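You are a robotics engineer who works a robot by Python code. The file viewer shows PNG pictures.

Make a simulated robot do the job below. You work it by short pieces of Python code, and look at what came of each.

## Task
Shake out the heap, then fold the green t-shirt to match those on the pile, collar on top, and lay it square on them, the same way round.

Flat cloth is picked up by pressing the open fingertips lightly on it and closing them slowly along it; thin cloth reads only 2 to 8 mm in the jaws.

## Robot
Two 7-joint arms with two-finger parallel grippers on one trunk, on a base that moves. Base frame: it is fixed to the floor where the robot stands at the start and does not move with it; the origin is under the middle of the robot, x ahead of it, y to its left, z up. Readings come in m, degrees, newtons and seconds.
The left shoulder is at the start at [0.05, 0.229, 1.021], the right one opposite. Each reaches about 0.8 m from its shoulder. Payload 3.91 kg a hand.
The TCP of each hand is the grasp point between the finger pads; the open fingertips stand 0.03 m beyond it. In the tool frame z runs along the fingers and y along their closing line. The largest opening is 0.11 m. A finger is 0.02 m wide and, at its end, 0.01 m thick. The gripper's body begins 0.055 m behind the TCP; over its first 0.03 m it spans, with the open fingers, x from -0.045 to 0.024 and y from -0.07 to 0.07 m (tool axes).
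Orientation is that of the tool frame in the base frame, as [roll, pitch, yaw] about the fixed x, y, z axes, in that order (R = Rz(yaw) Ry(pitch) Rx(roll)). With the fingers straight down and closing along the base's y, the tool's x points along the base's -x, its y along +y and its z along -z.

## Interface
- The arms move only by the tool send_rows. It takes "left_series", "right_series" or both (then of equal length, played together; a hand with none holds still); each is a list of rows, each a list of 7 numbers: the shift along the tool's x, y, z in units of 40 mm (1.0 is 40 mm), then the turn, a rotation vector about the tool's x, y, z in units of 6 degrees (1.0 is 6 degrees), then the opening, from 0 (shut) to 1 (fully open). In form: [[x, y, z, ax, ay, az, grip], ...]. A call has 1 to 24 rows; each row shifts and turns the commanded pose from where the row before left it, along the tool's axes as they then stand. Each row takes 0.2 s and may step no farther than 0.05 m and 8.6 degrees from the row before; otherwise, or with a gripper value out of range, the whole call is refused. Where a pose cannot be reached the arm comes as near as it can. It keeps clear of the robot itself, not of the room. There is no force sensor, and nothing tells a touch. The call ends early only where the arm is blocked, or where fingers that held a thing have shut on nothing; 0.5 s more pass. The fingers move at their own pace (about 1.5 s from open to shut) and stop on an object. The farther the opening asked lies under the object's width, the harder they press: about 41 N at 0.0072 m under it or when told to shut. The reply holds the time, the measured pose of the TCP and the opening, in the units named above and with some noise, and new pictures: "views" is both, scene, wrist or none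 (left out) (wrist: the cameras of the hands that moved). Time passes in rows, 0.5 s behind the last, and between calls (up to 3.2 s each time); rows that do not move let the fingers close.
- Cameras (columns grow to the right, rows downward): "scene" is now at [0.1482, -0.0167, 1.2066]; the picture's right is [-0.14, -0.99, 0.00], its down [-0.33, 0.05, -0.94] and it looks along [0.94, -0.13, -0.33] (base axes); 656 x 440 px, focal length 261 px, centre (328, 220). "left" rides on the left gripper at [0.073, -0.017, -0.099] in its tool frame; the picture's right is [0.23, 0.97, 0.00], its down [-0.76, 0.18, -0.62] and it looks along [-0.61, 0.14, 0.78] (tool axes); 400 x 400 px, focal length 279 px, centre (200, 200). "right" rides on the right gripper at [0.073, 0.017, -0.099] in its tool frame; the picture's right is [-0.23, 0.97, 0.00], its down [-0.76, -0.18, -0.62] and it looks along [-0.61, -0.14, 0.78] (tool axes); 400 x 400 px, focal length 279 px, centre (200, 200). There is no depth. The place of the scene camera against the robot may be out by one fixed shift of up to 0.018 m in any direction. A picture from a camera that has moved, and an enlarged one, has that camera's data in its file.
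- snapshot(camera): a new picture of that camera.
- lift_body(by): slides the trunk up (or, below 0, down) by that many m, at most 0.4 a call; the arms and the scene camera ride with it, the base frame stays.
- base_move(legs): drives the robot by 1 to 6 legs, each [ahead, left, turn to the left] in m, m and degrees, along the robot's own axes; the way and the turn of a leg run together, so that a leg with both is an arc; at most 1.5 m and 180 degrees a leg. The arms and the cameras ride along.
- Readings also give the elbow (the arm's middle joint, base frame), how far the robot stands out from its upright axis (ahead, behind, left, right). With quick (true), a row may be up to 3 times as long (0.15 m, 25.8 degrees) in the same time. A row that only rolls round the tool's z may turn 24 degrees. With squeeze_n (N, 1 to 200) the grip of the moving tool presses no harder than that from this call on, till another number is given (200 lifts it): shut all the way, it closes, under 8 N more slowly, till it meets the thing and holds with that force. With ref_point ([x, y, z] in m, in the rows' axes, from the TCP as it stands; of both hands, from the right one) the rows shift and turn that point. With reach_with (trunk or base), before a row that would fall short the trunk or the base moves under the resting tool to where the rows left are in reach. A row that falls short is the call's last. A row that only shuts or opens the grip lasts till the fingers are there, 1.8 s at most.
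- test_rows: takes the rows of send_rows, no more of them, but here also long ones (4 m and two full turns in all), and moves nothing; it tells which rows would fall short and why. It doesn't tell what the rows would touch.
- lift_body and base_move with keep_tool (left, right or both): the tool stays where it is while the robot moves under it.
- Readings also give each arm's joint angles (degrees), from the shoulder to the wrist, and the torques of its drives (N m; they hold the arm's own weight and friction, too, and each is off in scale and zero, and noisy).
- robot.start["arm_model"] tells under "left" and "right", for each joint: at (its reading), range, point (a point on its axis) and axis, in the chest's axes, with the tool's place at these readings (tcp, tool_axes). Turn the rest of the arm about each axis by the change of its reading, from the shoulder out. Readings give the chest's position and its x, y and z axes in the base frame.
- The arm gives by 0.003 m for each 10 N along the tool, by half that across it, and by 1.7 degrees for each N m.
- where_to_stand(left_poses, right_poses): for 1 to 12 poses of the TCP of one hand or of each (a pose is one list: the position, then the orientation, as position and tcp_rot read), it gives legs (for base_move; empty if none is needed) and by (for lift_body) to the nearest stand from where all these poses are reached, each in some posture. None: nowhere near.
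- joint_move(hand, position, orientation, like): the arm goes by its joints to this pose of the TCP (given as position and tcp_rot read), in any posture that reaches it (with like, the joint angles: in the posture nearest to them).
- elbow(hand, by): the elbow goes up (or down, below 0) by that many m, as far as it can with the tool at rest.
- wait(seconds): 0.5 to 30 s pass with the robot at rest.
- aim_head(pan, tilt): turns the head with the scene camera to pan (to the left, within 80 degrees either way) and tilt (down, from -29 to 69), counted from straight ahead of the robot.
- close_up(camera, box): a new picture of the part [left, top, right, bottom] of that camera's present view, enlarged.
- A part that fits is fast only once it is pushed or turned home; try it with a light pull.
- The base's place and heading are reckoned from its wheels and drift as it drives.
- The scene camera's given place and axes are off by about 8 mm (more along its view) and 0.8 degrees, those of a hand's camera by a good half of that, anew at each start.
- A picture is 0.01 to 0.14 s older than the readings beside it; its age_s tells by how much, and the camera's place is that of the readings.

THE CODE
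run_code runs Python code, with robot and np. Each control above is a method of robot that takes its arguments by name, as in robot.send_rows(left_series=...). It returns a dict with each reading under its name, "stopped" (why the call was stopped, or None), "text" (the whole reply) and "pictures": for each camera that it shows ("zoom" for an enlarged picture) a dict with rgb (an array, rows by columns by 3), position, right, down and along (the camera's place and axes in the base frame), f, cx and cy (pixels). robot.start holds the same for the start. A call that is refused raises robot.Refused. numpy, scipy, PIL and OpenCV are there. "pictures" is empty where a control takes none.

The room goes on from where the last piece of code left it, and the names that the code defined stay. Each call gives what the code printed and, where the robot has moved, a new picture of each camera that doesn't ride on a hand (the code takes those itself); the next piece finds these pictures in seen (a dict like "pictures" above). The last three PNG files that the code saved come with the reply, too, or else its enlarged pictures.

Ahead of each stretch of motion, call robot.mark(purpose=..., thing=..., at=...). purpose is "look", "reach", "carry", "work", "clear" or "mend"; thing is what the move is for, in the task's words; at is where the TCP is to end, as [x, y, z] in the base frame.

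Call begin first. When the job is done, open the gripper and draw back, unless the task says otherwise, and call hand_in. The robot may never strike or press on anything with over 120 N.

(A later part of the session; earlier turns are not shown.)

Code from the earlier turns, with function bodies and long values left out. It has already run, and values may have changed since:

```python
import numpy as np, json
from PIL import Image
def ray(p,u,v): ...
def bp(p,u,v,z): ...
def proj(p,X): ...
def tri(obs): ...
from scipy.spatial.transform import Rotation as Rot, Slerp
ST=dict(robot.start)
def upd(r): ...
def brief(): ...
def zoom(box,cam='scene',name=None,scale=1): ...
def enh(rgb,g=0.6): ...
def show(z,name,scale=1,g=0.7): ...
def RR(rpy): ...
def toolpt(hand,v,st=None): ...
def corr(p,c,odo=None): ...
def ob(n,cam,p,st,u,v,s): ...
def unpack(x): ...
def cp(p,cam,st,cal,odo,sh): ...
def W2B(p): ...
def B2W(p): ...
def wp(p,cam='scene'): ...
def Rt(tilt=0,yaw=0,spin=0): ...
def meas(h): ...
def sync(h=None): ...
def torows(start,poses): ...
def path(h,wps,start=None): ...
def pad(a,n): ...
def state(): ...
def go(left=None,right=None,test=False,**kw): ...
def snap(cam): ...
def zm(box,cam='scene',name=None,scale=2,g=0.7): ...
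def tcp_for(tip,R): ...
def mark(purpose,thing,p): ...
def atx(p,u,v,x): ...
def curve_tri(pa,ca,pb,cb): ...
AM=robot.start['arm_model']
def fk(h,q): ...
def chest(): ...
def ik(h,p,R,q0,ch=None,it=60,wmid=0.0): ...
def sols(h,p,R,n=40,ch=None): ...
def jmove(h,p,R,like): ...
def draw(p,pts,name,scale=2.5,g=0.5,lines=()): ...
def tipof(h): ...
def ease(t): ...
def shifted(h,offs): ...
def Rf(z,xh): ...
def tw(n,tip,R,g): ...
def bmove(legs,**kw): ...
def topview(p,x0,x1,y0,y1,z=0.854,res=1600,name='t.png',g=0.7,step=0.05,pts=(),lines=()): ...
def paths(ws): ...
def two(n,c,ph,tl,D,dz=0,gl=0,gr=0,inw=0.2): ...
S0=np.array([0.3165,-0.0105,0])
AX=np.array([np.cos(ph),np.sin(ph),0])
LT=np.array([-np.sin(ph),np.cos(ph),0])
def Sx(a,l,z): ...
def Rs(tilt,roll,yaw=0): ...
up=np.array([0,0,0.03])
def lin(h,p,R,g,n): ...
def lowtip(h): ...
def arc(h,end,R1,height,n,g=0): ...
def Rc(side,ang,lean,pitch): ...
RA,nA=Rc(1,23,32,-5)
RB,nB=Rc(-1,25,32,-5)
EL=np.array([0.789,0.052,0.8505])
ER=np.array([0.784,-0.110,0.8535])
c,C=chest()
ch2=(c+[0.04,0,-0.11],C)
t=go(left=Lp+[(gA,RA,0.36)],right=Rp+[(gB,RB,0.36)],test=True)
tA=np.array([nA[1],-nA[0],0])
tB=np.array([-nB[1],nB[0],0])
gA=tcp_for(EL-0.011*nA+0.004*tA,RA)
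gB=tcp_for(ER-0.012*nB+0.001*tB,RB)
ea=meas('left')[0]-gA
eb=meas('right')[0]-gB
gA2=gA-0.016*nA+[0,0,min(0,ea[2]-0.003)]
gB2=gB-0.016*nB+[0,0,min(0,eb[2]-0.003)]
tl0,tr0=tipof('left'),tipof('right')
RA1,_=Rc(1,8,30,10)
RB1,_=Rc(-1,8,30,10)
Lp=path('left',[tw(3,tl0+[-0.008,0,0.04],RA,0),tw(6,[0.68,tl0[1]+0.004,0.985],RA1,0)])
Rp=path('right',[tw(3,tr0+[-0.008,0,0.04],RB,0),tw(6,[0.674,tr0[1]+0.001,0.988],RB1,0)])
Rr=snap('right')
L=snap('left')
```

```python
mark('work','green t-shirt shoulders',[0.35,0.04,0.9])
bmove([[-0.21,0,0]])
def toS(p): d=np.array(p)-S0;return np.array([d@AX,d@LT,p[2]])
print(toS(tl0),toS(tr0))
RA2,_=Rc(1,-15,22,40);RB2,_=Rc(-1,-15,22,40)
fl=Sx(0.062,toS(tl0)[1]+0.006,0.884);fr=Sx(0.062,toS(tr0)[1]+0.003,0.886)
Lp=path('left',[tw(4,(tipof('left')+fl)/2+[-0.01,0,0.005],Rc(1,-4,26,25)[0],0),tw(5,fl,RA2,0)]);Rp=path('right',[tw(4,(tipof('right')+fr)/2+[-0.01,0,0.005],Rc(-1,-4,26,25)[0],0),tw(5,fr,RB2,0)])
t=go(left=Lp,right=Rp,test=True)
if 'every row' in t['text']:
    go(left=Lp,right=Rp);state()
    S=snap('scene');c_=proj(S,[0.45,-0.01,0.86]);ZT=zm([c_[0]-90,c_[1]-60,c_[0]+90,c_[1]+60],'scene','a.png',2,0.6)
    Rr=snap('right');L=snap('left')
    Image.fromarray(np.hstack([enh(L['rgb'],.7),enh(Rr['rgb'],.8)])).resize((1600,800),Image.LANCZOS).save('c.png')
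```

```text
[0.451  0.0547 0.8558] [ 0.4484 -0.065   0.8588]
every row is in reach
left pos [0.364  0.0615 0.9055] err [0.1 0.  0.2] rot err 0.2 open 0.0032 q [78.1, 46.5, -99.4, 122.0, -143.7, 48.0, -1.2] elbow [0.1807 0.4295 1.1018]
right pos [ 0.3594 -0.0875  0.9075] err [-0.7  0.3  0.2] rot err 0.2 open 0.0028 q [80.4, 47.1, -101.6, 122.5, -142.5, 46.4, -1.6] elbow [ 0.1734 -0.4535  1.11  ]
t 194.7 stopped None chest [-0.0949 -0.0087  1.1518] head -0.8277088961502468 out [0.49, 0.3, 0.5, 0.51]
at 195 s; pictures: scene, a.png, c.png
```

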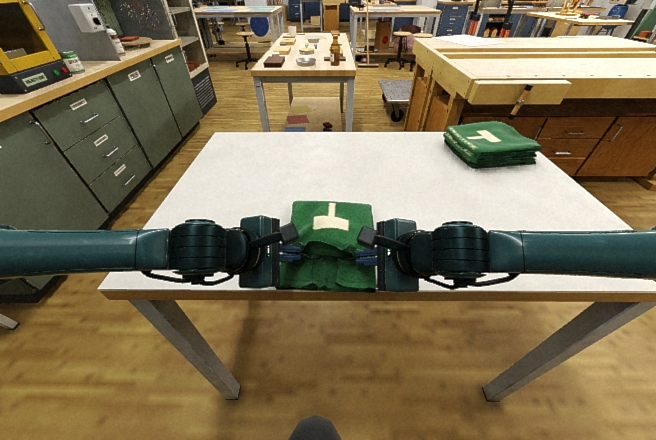

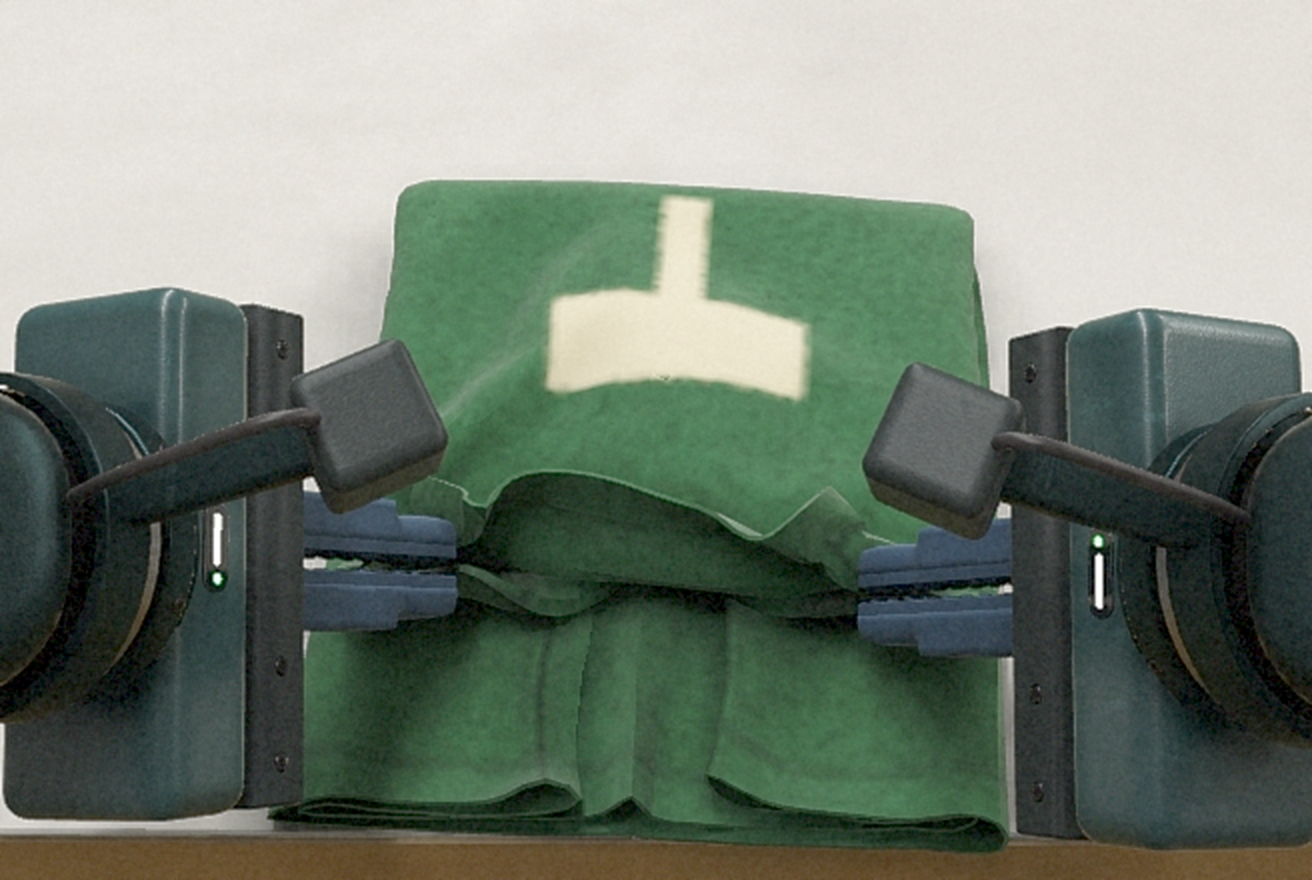

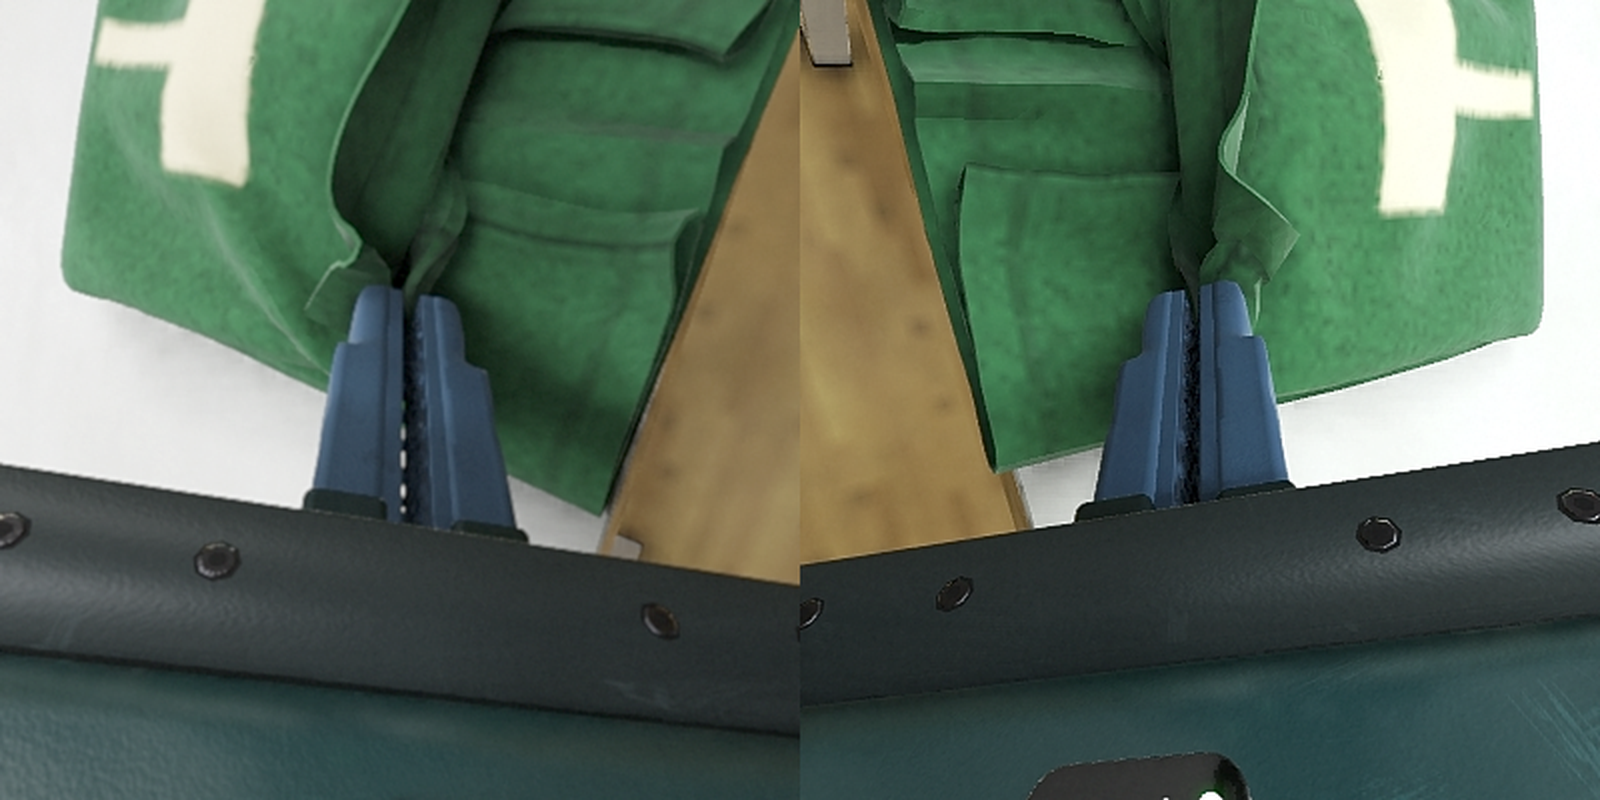

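```python
print('handle end',tri([(ZT,688/2,198/2),(L,97/2,42/2),(Rr,732/2,94/2)]))
print('head L',tri([(ZT,548/2,388/2),(L,243/2,186/2)]),'head R',tri([(ZT,804/2,401/2),(Rr,580/2,215/2)]))
print('fold L',tri([(ZT,402/2,190/2),(L,65/2,283/2)]),'fold R',tri([(ZT,970/2,213/2),(Rr,739/2,328/2)]))
print('hem',bp(ZT,270/2,818/2,0.854),bp(ZT,1005/2,842/2,0.854),'edge',bp(ZT,100/2,832/2,0.85),bp(ZT,1200/2,843/2,0.85))
print(bp(L,604/2,517/2,0.856),bp(Rr,196/2,472/2,0.856))
```

```text
handle end (array([ 0.5451, -0.0214,  0.8797]), [array([ 1.2, -0.5]), array([-3.8, -1.4]), array([-4.4,  0.4])])
head L (array([0.4467, 0.0221, 0.8853]), [array([0.2, 0.8]), array([-0.8, -0.1])]) head R (array([ 0.4453, -0.0554,  0.8853]), [array([ 2. , -4.1]), array([-4.3, -0.8])])
fold L (array([0.5617, 0.0765, 0.8692]), [array([3.8, 0.5]), array([-0.8,  2.8])]) fold R (array([ 0.5354, -0.1142,  0.8805]), [array([-1., -0.]), array([0. , 0.8])])
hem [0.3193 0.0905 0.854 ] [ 0.3123 -0.1005  0.854 ] edge [0.3176 0.1355 0.85  ] [ 0.3145 -0.1519  0.85  ]
[0.3217 0.0865 0.856 ] [ 0.3183 -0.1014  0.856 ]
at 195 s; pictures: none, as the robot has not moved
```

```python
fl=Sx(0.040,toS(tl0)[1]+0.008,0.875);fr=Sx(0.040,toS(tr0)[1]+0.002,0.877)
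RA3,_=Rc(1,-18,22,48);RB3,_=Rc(-1,-18,22,48)
Lp=path('left',[tw(3,fl,RA3,0),tw(3,fl+[-0.004,0,0.008],RA3,0.22),tw(4,fl+[-0.045,0.012,0.016],RA3,0.22),tw(5,[0.30,0.13,0.96],RA2,0.25)])
Rp=path('right',[tw(3,fr,RB3,0),tw(3,fr+[-0.004,0,0.008],RB3,0.22),tw(4,fr+[-0.045,-0.012,0.016],RB3,0.22),tw(5,[0.295,-0.15,0.96],RB2,0.25)])
t=go(left=Lp,right=Rp,test=True)
if 'every row' in t['text']:
    mark('work','green t-shirt shoulders',Lp[2][0]);go(left=Lp[:3],right=Rp[:3])
    mark('clear','green t-shirt shoulders',Lp[-1][0]);go(left=Lp[3:],right=Rp[3:]);state()
    S=snap('scene');c_=proj(S,[0.43,-0.01,0.86]);ZT=zm([c_[0]-90,c_[1]-60,c_[0]+90,c_[1]+60],'scene','a.png',2,0.6)
    Rr=snap('right');L=snap('left')
    Image.fromarray(np.hstack([enh(L['rgb'],.7),enh(Rr['rgb'],.8)])).resize((1600,800),Image.LANCZOS).save('c.png')
```

```text
right hand would fall short: row 15 (row 15: joint 4 at its end (1 is at the shoulder); short by 0.018 m and 1.0 degrees; the last pose is in reach with the trunk moved by 0.05 m; with reach_with the robot looks for a place from which the rows are in reach)
at 195 s; pictures: scene
```

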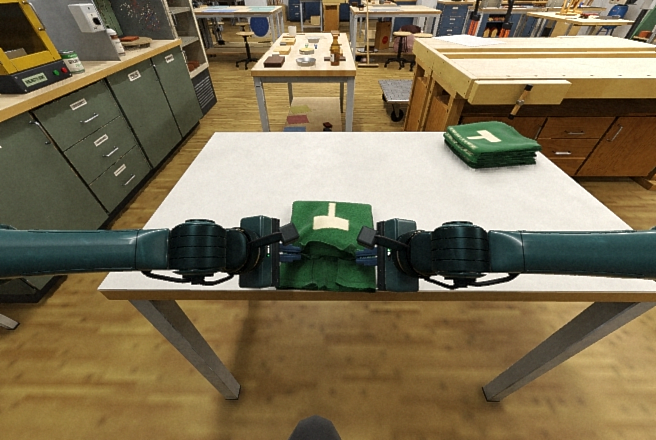

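```python
Lp=path('left',[tw(3,fl,RA3,0),tw(3,fl+[-0.004,0,0.008],RA3,0.22),tw(4,fl+[-0.04,0.012,0.016],RA3,0.22),tw(7,[0.335,0.125,0.95],Rt(25,-55),0.25)])
Rp=path('right',[tw(3,fr,RB3,0),tw(3,fr+[-0.004,0,0.008],RB3,0.22),tw(4,fr+[-0.04,-0.012,0.016],RB3,0.22),tw(7,[0.33,-0.145,0.95],Rt(25,55),0.25)])
t=go(left=Lp,right=Rp,test=True)
if 'every row' in t['text']:
    mark('work','green t-shirt shoulders',Lp[2][0]);go(left=Lp[:3],right=Rp[:3])
    mark('clear','green t-shirt shoulders',Lp[-1][0]);go(left=Lp[3:],right=Rp[3:]);state()
    S=snap('scene');c_=proj(S,[0.43,-0.01,0.86]);ZT=zm([c_[0]-90,c_[1]-60,c_[0]+90,c_[1]+60],'scene','a.png',2,0.6)
    Rr=snap('right');L=snap('left')
    Image.fromarray(np.hstack([enh(L['rgb'],.7),enh(Rr['rgb'],.8)])).resize((1600,800),Image.LANCZOS).save('c.png')
```

```text
every row is in reach
left pos [0.3277 0.1355 0.9775] err [0.  0.1 0.3] rot err 0.1 open 0.0272 q [81.5, 56.8, -80.5, 123.2, -97.5, 70.0, 11.9] elbow [0.1435 0.467  1.1271]
right pos [ 0.3223 -0.1559  0.9773] err [-0.4 -0.5  0.1] rot err 0.3 open 0.0272 q [83.1, 56.9, -82.4, 123.8, -97.1, 68.8, 11.8] elbow [ 0.1366 -0.4878  1.131 ]
t 199.3 stopped None chest [-0.095  -0.0086  1.1511] head -0.8277088961502468 out [0.47, 0.3, 0.54, 0.54]
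at 199 s; pictures: scene, a.png, c.png
```

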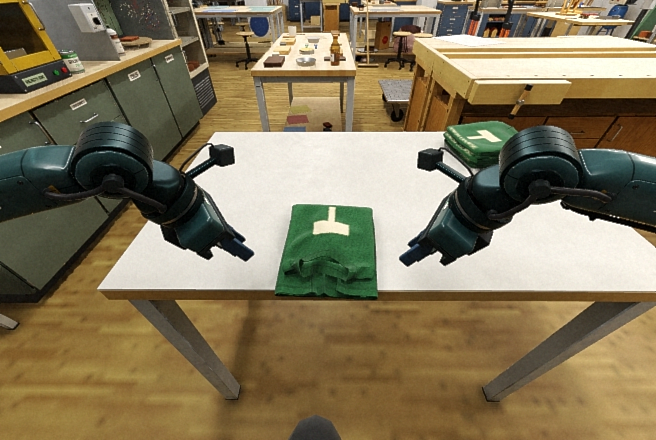

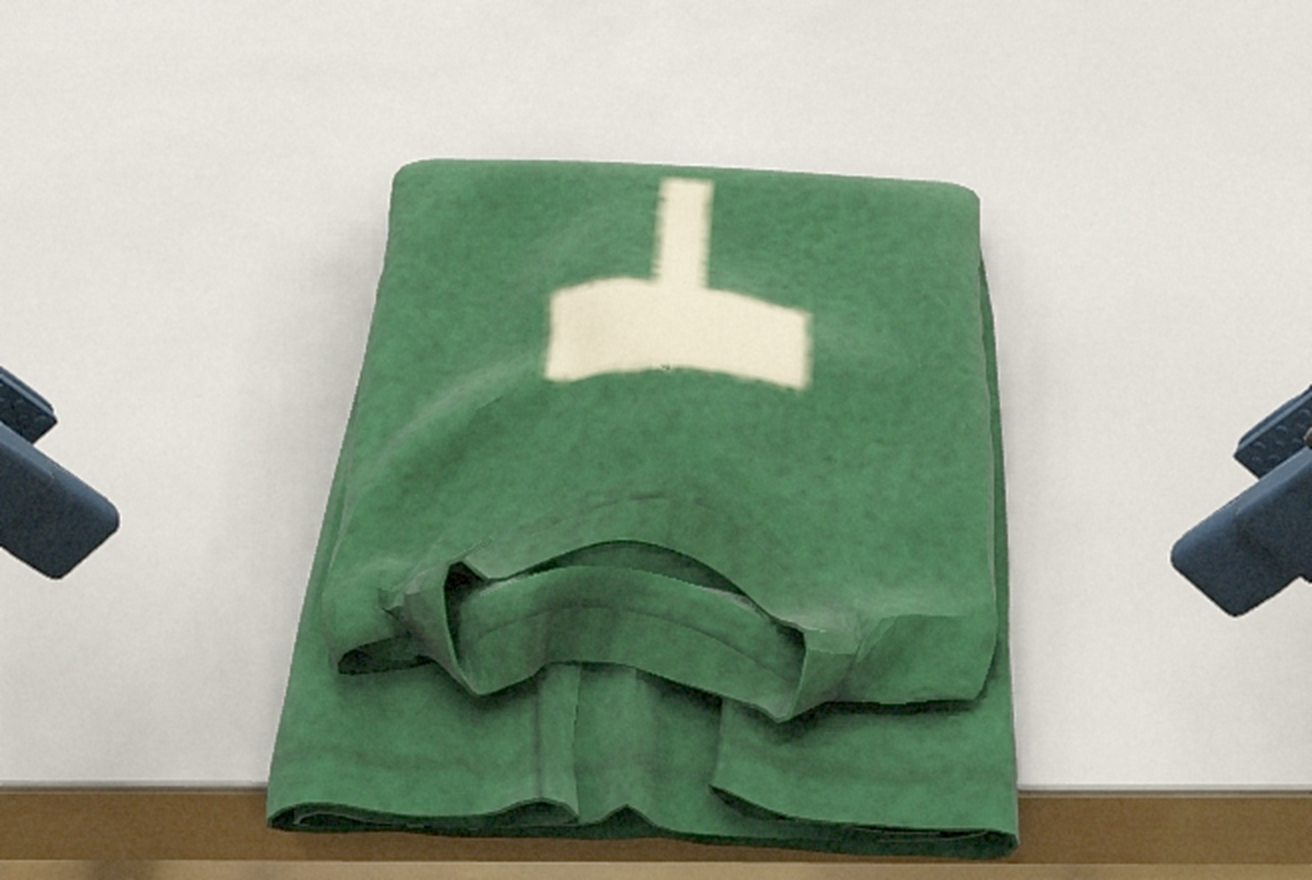

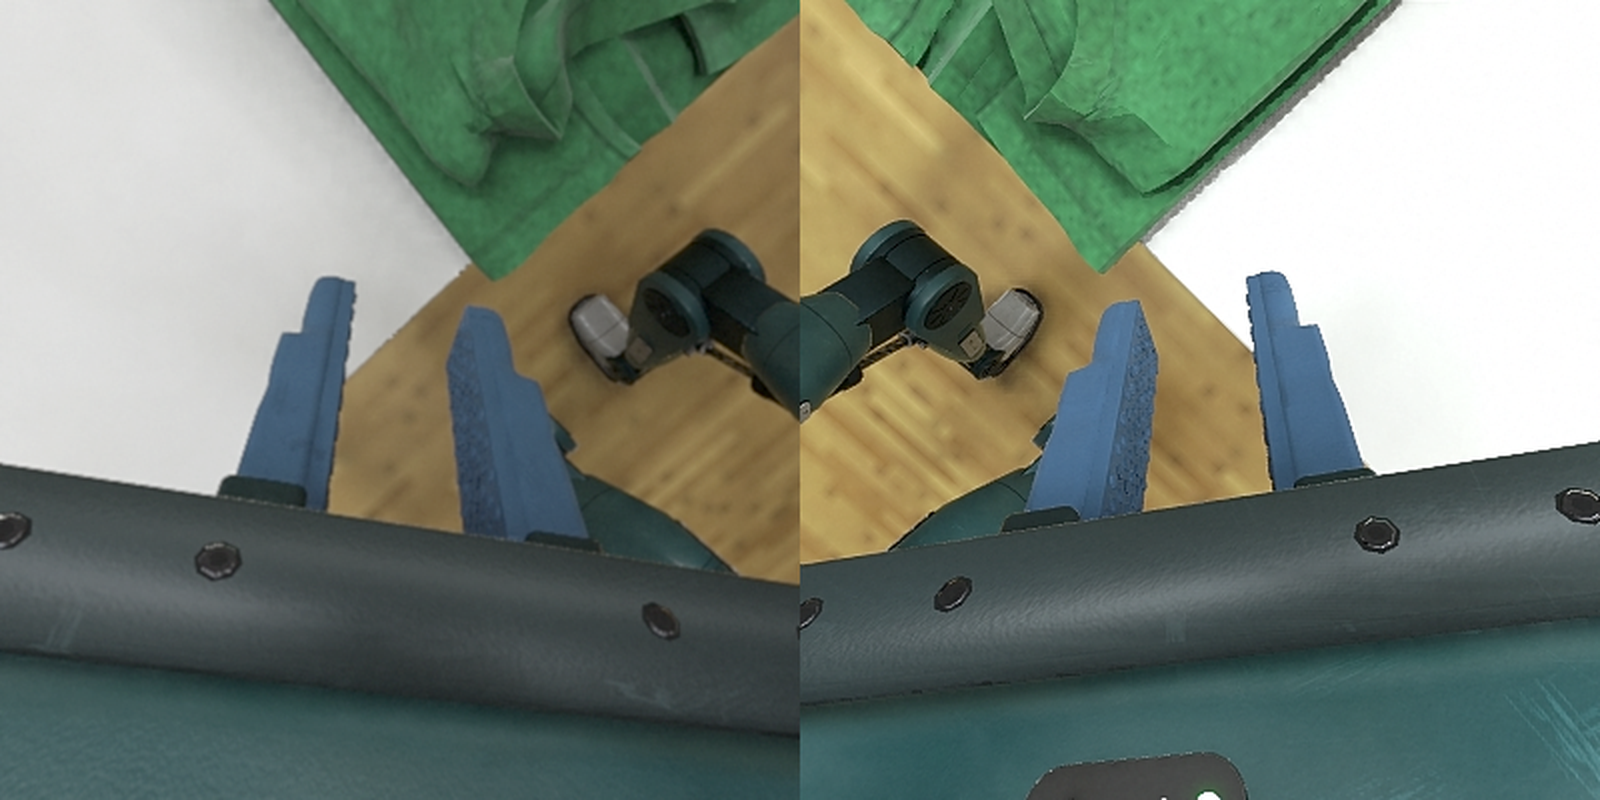

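```python
ZLu=zm([195,0,335,140],'left','b.png',2.5,0.7);ZRu=zm([90,0,230,140],'right','c.png',2.5,0.8)
print('R corner',tri([(ZT,975/2,697/2),(Rr,345/2,192/2)]))
print('L corner',tri([(ZT,338/2,668/2),(L,470/2,186/2)]))
print('R collar tip',tri([(ZT,782/2,721/2),(Rr,226/2,118/2)]))
print('L collar tip',tri([(ZT,480/2,695/2),(L,561/2,138/2)]))
print('R hem',tri([(ZT,1017/2,845/2),(Rr,302/2,272/2)]),'L hem',tri([(ZT,268/2,822/2),(L,496/2,281/2)]))
print('flap corners',tri([(ZT,712/2,790/2),(Rr,128/2,80/2)]),tri([(ZT,570/2,803/2),(L,640/2,148/2)]))
print('fold',bp(ZT,430/2,159/2,0.876),bp(ZT,950/2,183/2,0.876))
```

```text
R corner (array([ 0.3379, -0.0938,  0.861 ]), [array([-2.4, -1.4]), array([0.6, 1.7])])
L corner (array([0.3417, 0.0723, 0.8688]), [array([ 2.6, -1.5]), array([-0.7,  2. ])])
R collar tip (array([ 0.3263, -0.0419,  0.8674]), [array([-2.3, -1.8]), array([0.7, 2. ])])
L collar tip (array([0.3312, 0.0346, 0.8711]), [array([ 1.1, -0.9]), array([-0.4,  1. ])])
R hem (array([ 0.2996, -0.1003,  0.8522]), [array([-3.4, -1.7]), array([0.8, 2. ])]) L hem (array([0.3041, 0.0865, 0.8553]), [array([ 3.6, -1.6]), array([-0.9,  2.1])])
flap corners (array([ 0.3072, -0.0172,  0.8767]), [array([-14.6, -14.4]), array([ 5.5, 14.7])]) (array([0.3048, 0.01  , 0.8632]), [array([ 2.3, -1.8]), array([-0.8,  1.9])])
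fold [0.5443 0.0671 0.876 ] [ 0.5312 -0.1082  0.876 ]
at 199 s; pictures: b.png, c.png
```

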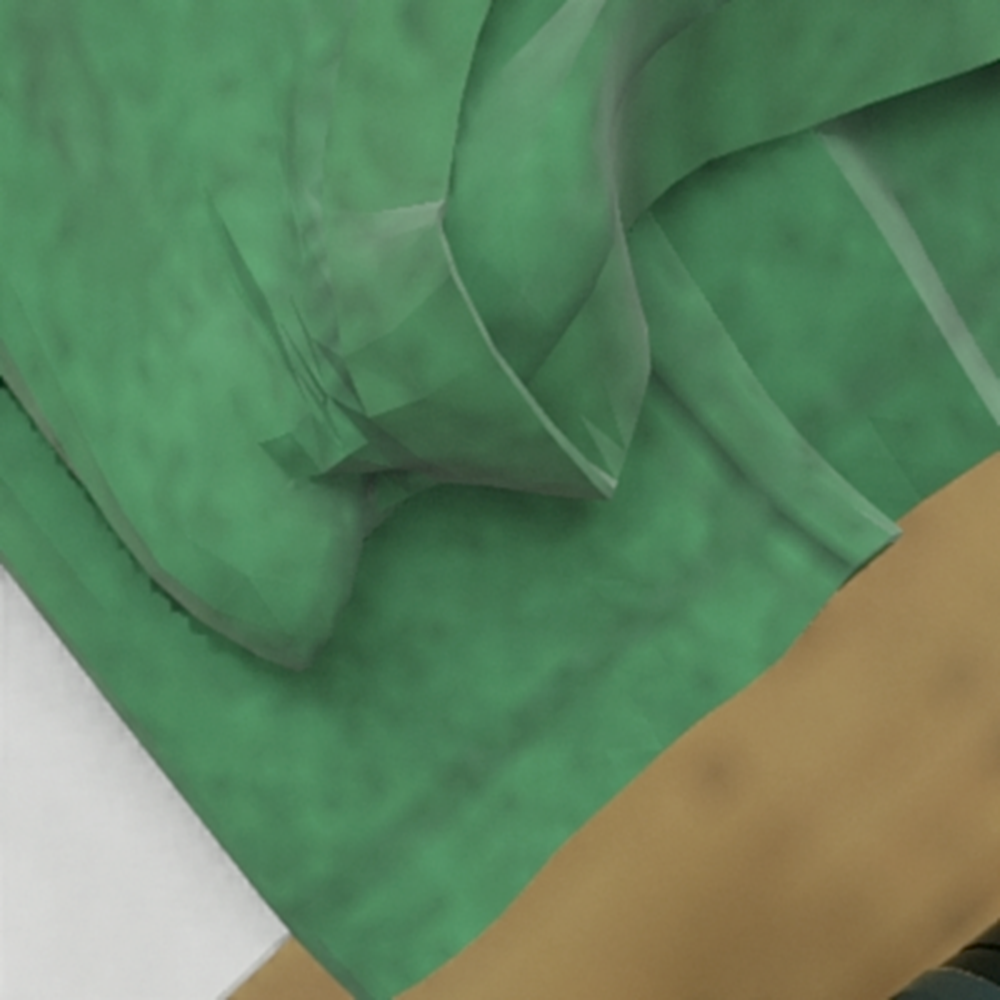

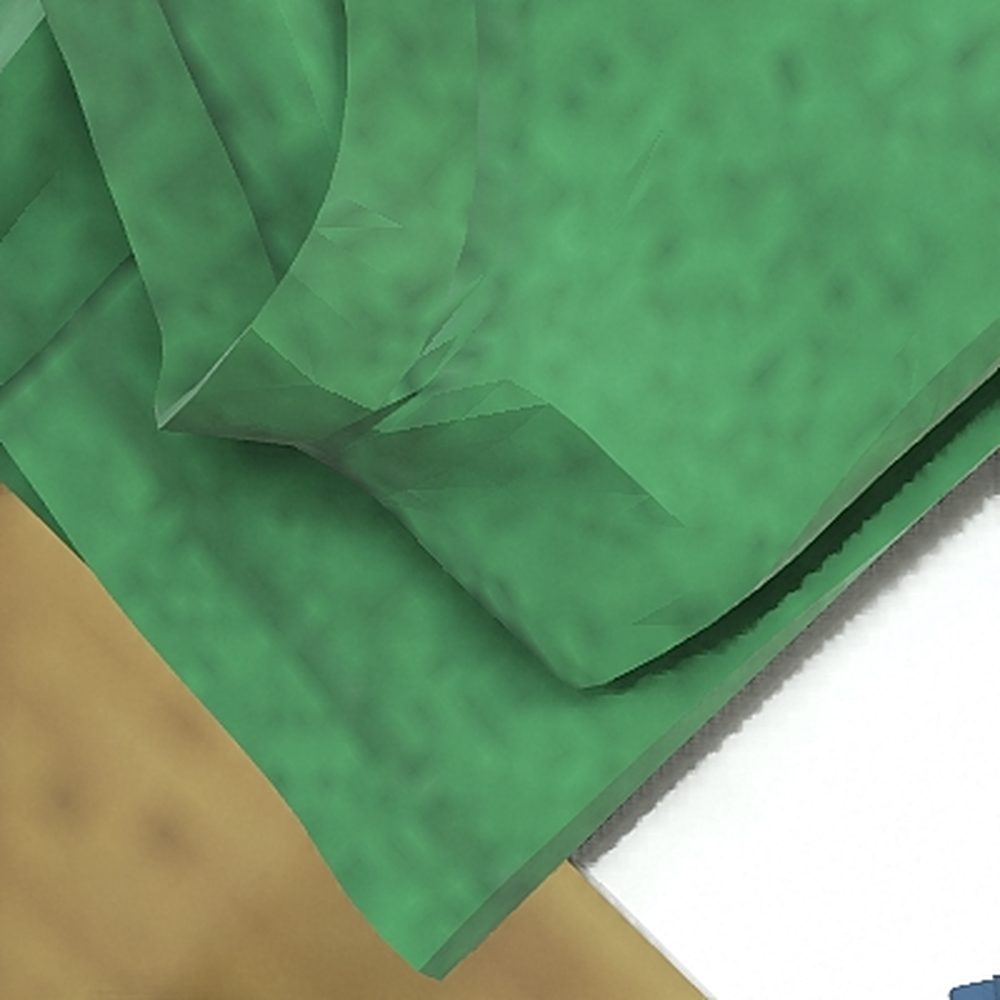

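```python
state()
p=snap('scene'); show(p,'a.png',2)
```

```text
left pos [0.3277 0.1355 0.9775] err [0.  0.1 0.3] rot err 0.1 open 0.0272 q [81.5, 56.8, -80.5, 123.2, -97.5, 70.0, 11.9] elbow [0.1435 0.467  1.1271]
right pos [ 0.3223 -0.1559  0.9773] err [-0.4 -0.5  0.1] rot err 0.3 open 0.0272 q [83.1, 56.9, -82.4, 123.8, -97.1, 68.8, 11.8] elbow [ 0.1366 -0.4878  1.131 ]
t 199.3 stopped None chest [-0.095  -0.0086  1.1511] head -0.8277088961502468 out [0.47, 0.3, 0.54, 0.54]
at 199 s; pictures: a.png
```

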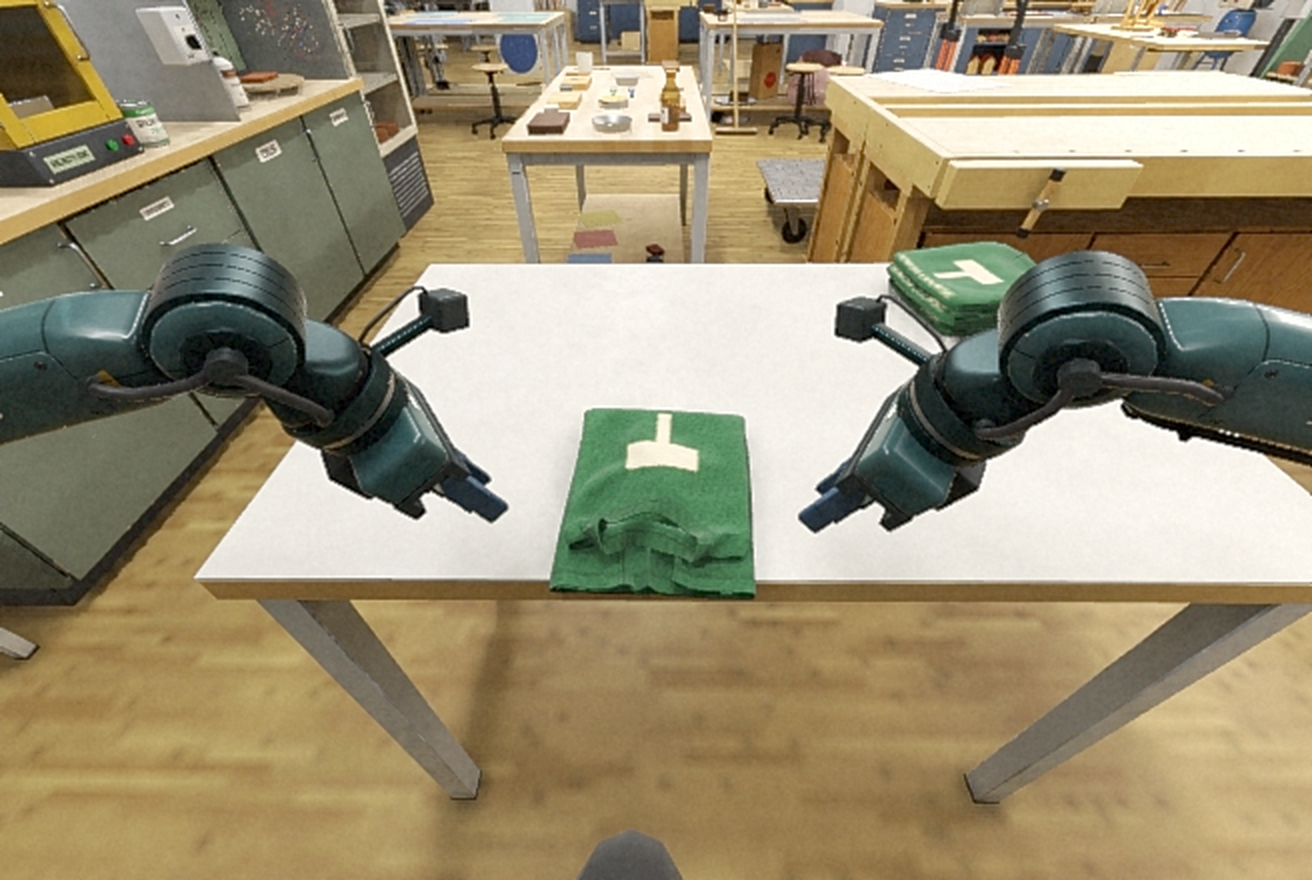

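```python
pz=zm([255,190,400,310],'scene','a.png',1.6,0.6)
pl=snap('left');pr=snap('right');show(pl,'b.png',2.2,0.6);show(pr,'c.png',2.2,0.6)
```

```text
at 199 s; pictures: a.png, b.png, c.png
```

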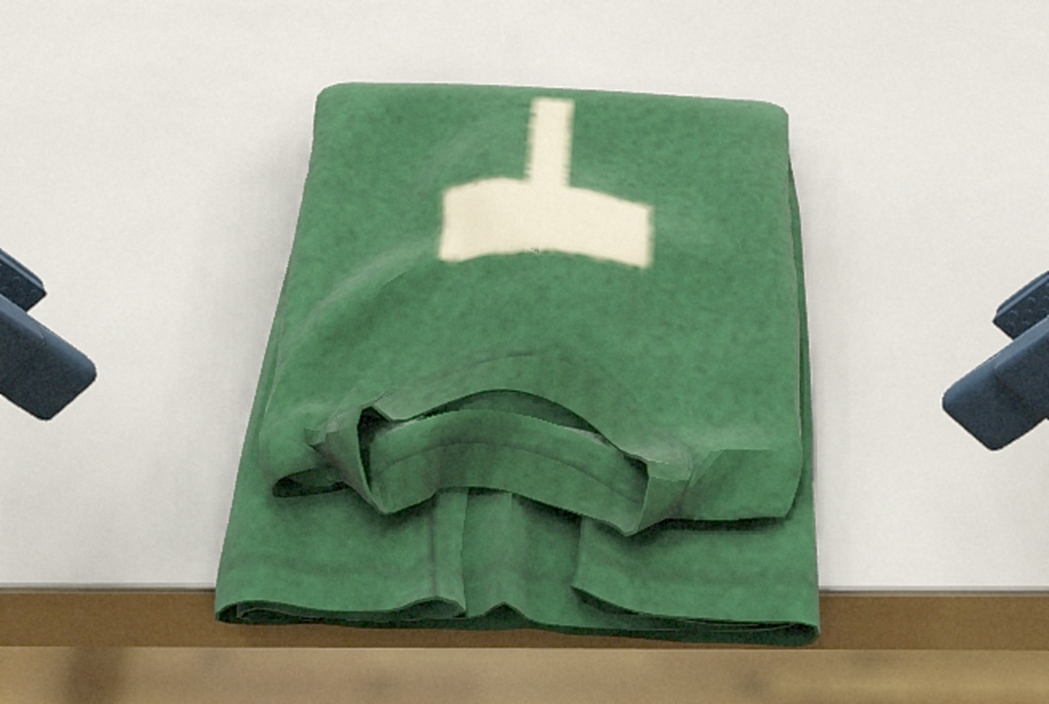

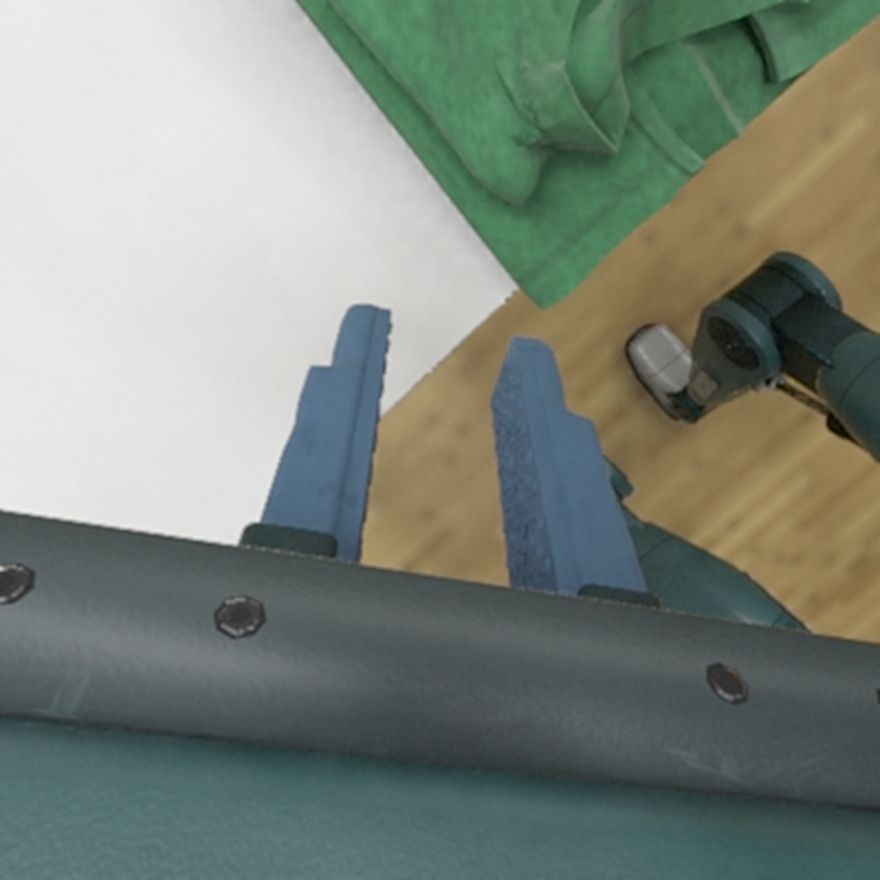

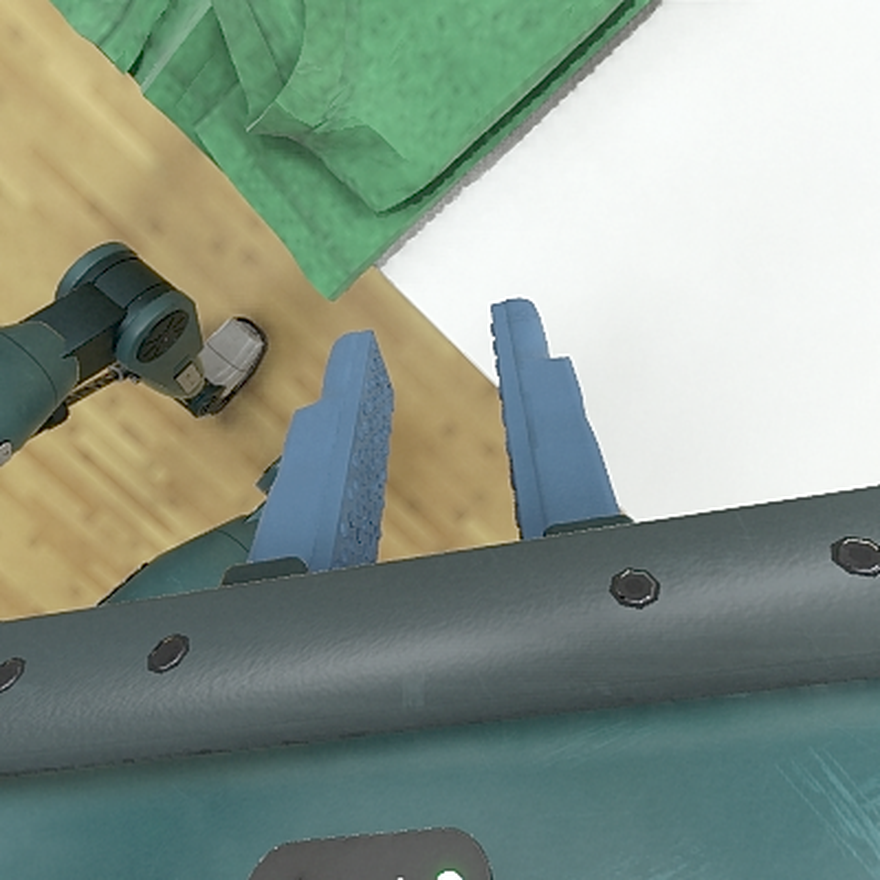

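```python
pp=zm([430,105,540,180],'scene','a.png',1.6,0.6)
topview(pz,0.27,0.60,-0.16,0.16,z=0.865,res=2600,name='b.png',g=0.6,step=0.02)
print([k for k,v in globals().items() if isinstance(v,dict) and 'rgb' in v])
```

```text
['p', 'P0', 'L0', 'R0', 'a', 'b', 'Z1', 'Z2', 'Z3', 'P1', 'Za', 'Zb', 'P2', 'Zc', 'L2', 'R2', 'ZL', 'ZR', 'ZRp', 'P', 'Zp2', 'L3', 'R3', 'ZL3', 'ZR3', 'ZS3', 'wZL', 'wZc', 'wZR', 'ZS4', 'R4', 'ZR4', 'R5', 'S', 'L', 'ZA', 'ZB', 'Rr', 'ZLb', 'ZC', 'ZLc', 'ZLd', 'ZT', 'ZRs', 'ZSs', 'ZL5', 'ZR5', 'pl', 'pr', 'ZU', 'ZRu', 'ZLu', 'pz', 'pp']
at 199 s; pictures: a.png, b.png
```

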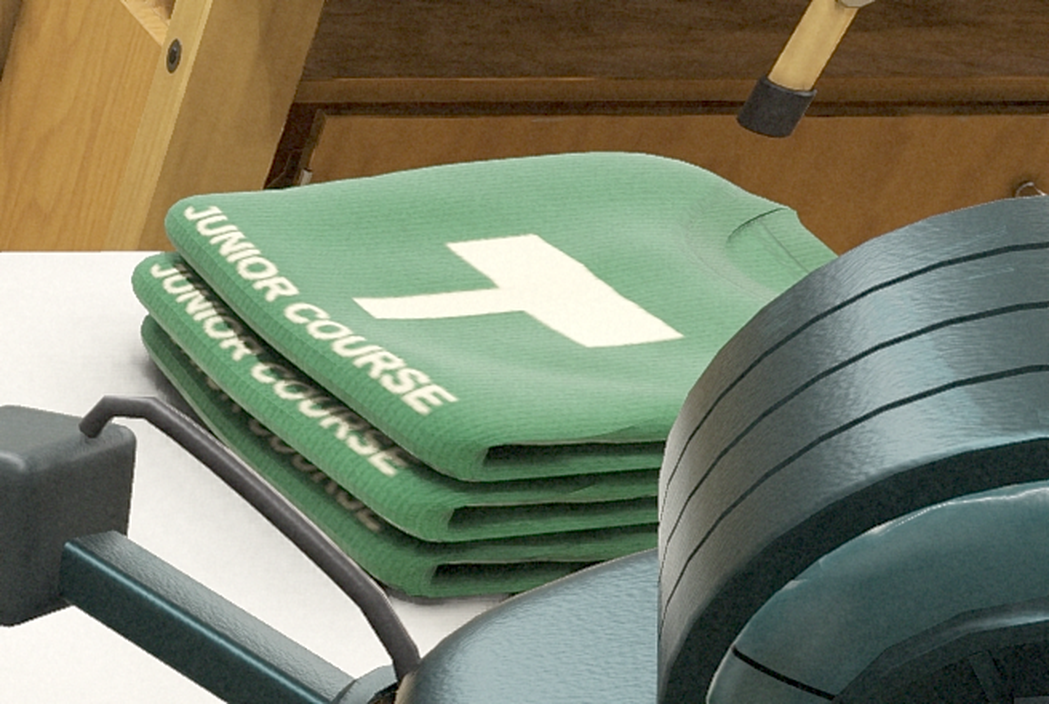

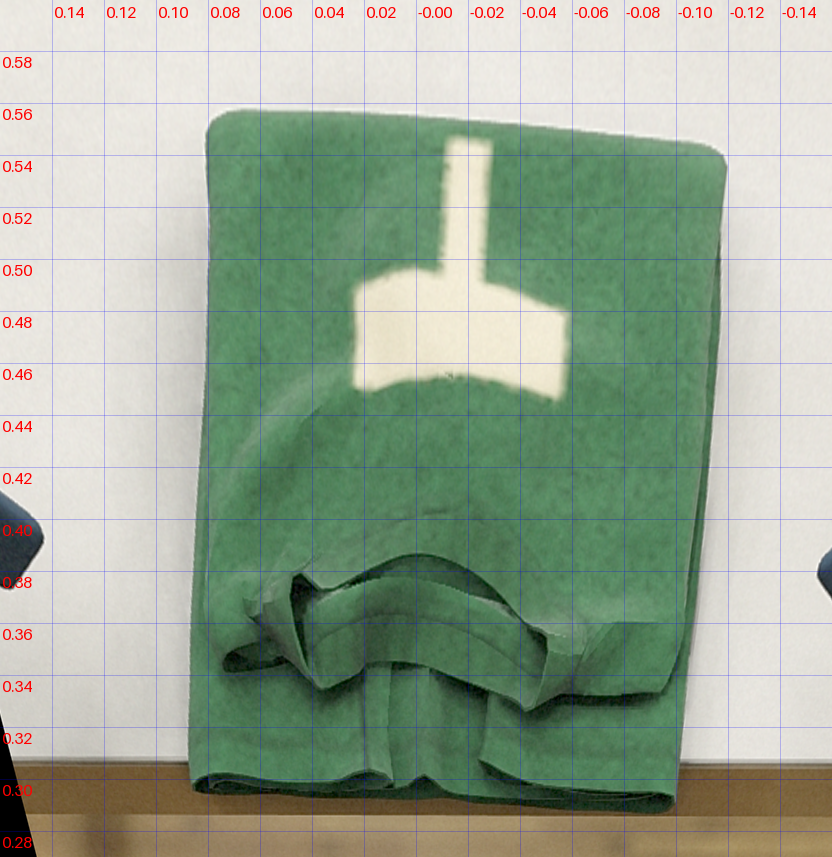

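```python
def track(h,poses,ch,q0=None):
    q=np.array(ST[h+'_joint angles'] if q0 is None else q0,float);lo,hi=np.array(AM[h]['range']).T;out=[]
    for p,R,g in poses:
        q,e,el=ik(h,p,R,q,ch);out.append((q.round(0),round(e,4),el.round(2),round(np.minimum(q-lo,hi-q).min())))
    return out
c0,C0=chest()
for cx,cz in [(-0.095,1.151),(-0.18,1.151),(-0.24,1.151),(-0.2,1.25),(-0.2,1.08)]:
    print('chest',cx,cz)
    for h,s in (('left',1),):
        y=0.07
        ws=[tw(8,(0.35,y,0.865),Rc(s,0,20,25)[0],0.3),tw(8,(0.455,y,1.045),Rc(s,0,20,30)[0],0),tw(8,(0.333,y,0.872),Rc(s,0,20,55)[0],0),tw(8,(0.26,y,0.86),Rc(s,0,25,75)[0],0),tw(8,(0.315,y,0.855),Rc(s,0,25,75)[0],0)]
        o=track(h,path(h,ws),(np.array([cx,c0[1],cz]),C0))
        for k in range(7,40,8):print('  ',o[k])
```

```text
chest -0.095 1.151
   (array([  74.,   46.,  -93.,  123., -130.,   62.,    0.]), np.float64(0.0002), array([0.18, 0.43, 1.09]), 21)
   (array([  94.,   39.,  -82.,  105., -105.,   71.,  -16.]), np.float64(0.0001), array([0.21, 0.4 , 1.17]), 39)
   (array([ 108.,   10., -146.,  134., -163.,   79.,   79.]), np.float64(0.0365), array([0.25, 0.26, 1.23]), 1)
   (array([  90.,  -16., -146.,  133., -163.,  114.,  104.]), np.float64(0.1044), array([0.25, 0.12, 1.14]), 1)
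   (array([  95.,  -10., -146.,  127., -163.,  110.,  100.]), np.float64(0.0723), array([0.26, 0.15, 1.16]), 1)
chest -0.18 1.151
   (array([  76.,   40.,  -90.,  104., -121.,   57.,  -14.]), np.float64(0.0002), array([0.12, 0.4 , 1.09]), 40)
   (array([  93.,   30.,  -82.,   82., -102.,   67.,  -31.]), np.float64(0.0001), array([0.15, 0.36, 1.17]), 48)
   (array([  94.,   31., -129.,  120., -163.,   66.,   49.]), np.float64(0.0564), array([0.15, 0.36, 1.16]), 1)
   (array([  98.,   -7., -146.,  125., -163.,  104.,   99.]), np.float64(0.0711), array([0.18, 0.17, 1.18]), 1)
   (array([ 100.,   -3., -146.,  117., -163.,   93.,   95.]), np.float64(0.0762), array([0.18, 0.19, 1.19]), 1)
chest -0.24 1.151
   (array([  77.,   34.,  -89.,   89., -114.,   54.,  -25.]), np.float64(0.0002), array([0.07, 0.37, 1.09]), 50)
   (array([ 93.,  21., -81.,  61., -99.,  65., -43.]), np.float64(0.0001), array([0.11, 0.31, 1.17]), 44)
   (array([  79.,   36., -107.,  108., -163.,   58.,   28.]), np.float64(0.0384), array([0.07, 0.38, 1.1 ]), 1)
   (array([ 101.,   -3., -146.,  117., -163.,   92.,   95.]), np.float64(0.0742), array([0.12, 0.19, 1.19]), 1)
   (array([ 100.,    0., -146.,  107., -163.,   82.,   92.]), np.float64(0.0823), array([0.12, 0.21, 1.19]), 1)
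chest -0.2 1.25
   (array([  67.,   34.,  -95.,   90., -127.,   45.,  -16.]), np.float64(0.0002), array([0.1 , 0.38, 1.15]), 37)
   (array([  85.,   29.,  -87.,   77., -107.,   56.,  -32.]), np.float64(0.0001), array([0.13, 0.35, 1.23]), 52)
   (array([  93.,   11., -146.,  104., -163.,   61.,   77.]), np.float64(0.0881), array([0.16, 0.26, 1.25]), 1)
   (array([  83.,   -7., -146.,  106., -163.,   98.,   99.]), np.float64(0.1164), array([0.15, 0.17, 1.2 ]), 1)
   (array([  83.,   -5., -146.,   97., -163.,   88.,   97.]), np.float64(0.1214), array([0.16, 0.18, 1.2 ]), 1)
chest -0.2 1.08
   (array([  83.,   39.,  -86.,  102., -111.,   63.,  -18.]), np.float64(0.0002), array([0.1 , 0.4 , 1.05]), 42)
   (array([ 99.,  25., -78.,  71., -97.,  74., -37.]), np.float64(0.0001), array([0.14, 0.33, 1.13]), 41)
   (array([  77.,   41.,  -94.,  122., -162.,   69.,   17.]), np.float64(0.0), array([0.09, 0.41, 1.02]), 2)
   (array([ 112.,   -2., -146.,  132., -163.,   98.,   94.]), np.float64(0.034), array([0.15, 0.2 , 1.18]), 1)
   (array([ 112.,    2., -146.,  123., -163.,   87.,   91.]), np.float64(0.0445), array([0.15, 0.22, 1.18]), 1)
at 199 s; pictures: none, as the robot has not moved
```

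```python
def Ro(s,lean,pitch,yaw=0):
    R=Rc(s,0,lean,pitch)[0]@np.diag([-1,-1,1.])
    return Rot.from_euler('z',yaw,degrees=True).as_matrix()@R
for cx,cz in [(-0.095,1.151),(-0.18,1.151),(-0.24,1.151),(-0.2,1.25),(-0.2,1.08)]:
    print('chest',cx,cz)
    for h,s in (('left',1),):
        y=0.07
        ws=[tw(8,(0.35,y,0.865),Ro(s,15,25),0.3),tw(8,(0.455,y,1.045),Ro(s,15,30),0),tw(8,(0.333,y,0.872),Ro(s,15,55),0),tw(8,(0.26,y,0.86),Ro(s,15,75),0),tw(8,(0.315,y,0.855),Ro(s,15,75),0)]
        o=track(h,path(h,ws),(np.array([cx,c0[1],cz]),C0))
        for k in range(7,40,8):print('  ',o[k])
```

```text
chest -0.095 1.151
   (array([  55.,   40.,  -71.,  122., -135.,   80.,  169.]), np.float64(0.0), array([0.17, 0.41, 1.02]), 3)
   (array([  78.,   31.,  -60.,  104., -118.,   90.,  157.]), np.float64(0.0001), array([0.23, 0.37, 1.1 ]), 15)
   (array([  33.,   39.,  -71.,  137., -163.,   84.,  171.]), np.float64(0.1567), array([0.1 , 0.4 , 0.94]), 1)
   (array([  34.,   49., -103.,  143., -163.,   97.,  171.]), np.float64(0.4496), array([0.08, 0.44, 0.97]), 1)
   (array([  23.,   45.,  -84.,  143., -163.,   87.,  171.]), np.float64(0.397), array([0.05, 0.42, 0.94]), 1)
chest -0.18 1.151
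   (array([  62.,   35.,  -72.,  104., -128.,   72.,  159.]), np.float64(0.0), array([0.11, 0.38, 1.03]), 13)
   (array([  83.,   25.,  -64.,   81., -116.,   82.,  145.]), np.float64(0.0001), array([0.16, 0.33, 1.12]), 27)
   (array([  42.,   36.,  -68.,  121., -163.,   74.,  171.]), np.float64(0.0932), array([0.05, 0.39, 0.96]), 1)
   (array([  22.,   42.,  -77.,  143., -163.,   83.,  171.]), np.float64(0.3665), array([-0.03,  0.41,  0.93]), 1)
   (array([  23.,   36.,  -68.,  132., -163.,   75.,  171.]), np.float64(0.3225), array([-0.02,  0.39,  0.91]), 1)
chest -0.24 1.151
   (array([  68.,   30.,  -75.,   88., -123.,   67.,  151.]), np.float64(0.0), array([0.07, 0.36, 1.05]), 21)
   (array([  88.,   17.,  -68.,   60., -112.,   75.,  135.]), np.float64(0.0001), array([0.11, 0.29, 1.15]), 37)
   (array([  49.,   33.,  -70.,  108., -163.,   66.,  171.]), np.float64(0.0577), array([0.02, 0.37, 0.98]), 1)
   (array([  24.,   36.,  -68.,  131., -163.,   75.,  171.]), np.float64(0.3149), array([-0.07,  0.39,  0.92]), 1)
   (array([  27.,   31.,  -63.,  118., -163.,   67.,  171.]), np.float64(0.2817), array([-0.05,  0.36,  0.91]), 1)
chest -0.2 1.25
   (array([  49.,   30.,  -68.,   90., -138.,   63.,  151.]), np.float64(0.0), array([0.07, 0.36, 1.07]), 21)
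   (array([  70.,   22.,  -61.,   76., -126.,   74.,  141.]), np.float64(0.0001), array([0.13, 0.32, 1.16]), 31)
   (array([  31.,   31.,  -66.,  106., -163.,   60.,  171.]), np.float64(0.1506), array([-0.  ,  0.36,  1.02]), 1)
   (array([ -24.,  -22.,   -5.,  103., -163.,    6.,   63.]), np.float64(0.014), array([-0.25,  0.1 ,  0.98]), 1)
   (array([ -13.,  -22.,   -0.,   95., -163.,    8.,   63.]), np.float64(0.0256), array([-0.19,  0.1 ,  0.97]), 1)
chest -0.2 1.08
   (array([  76.,   35.,  -76.,  101., -117.,   74.,  159.]), np.float64(0.0), array([0.11, 0.38, 1.02]), 13)
   (array([  95.,   21.,  -69.,   69., -107.,   82.,  141.]), np.float64(0.0001), array([0.15, 0.31, 1.11]), 31)
   (array([  53.,   35.,  -66.,  121., -163.,   79.,  171.]), np.float64(0.0239), array([0.07, 0.38, 0.93]), 1)
   (array([  40.,   41.,  -80.,  143., -163.,   89.,  171.]), np.float64(0.2878), array([0.01, 0.41, 0.89]), 1)
   (array([  39.,   37.,  -72.,  132., -163.,   80.,  171.]), np.float64(0.2505), array([0.02, 0.39, 0.88]), 1)
at 199 s; pictures: none, as the robot has not moved
```

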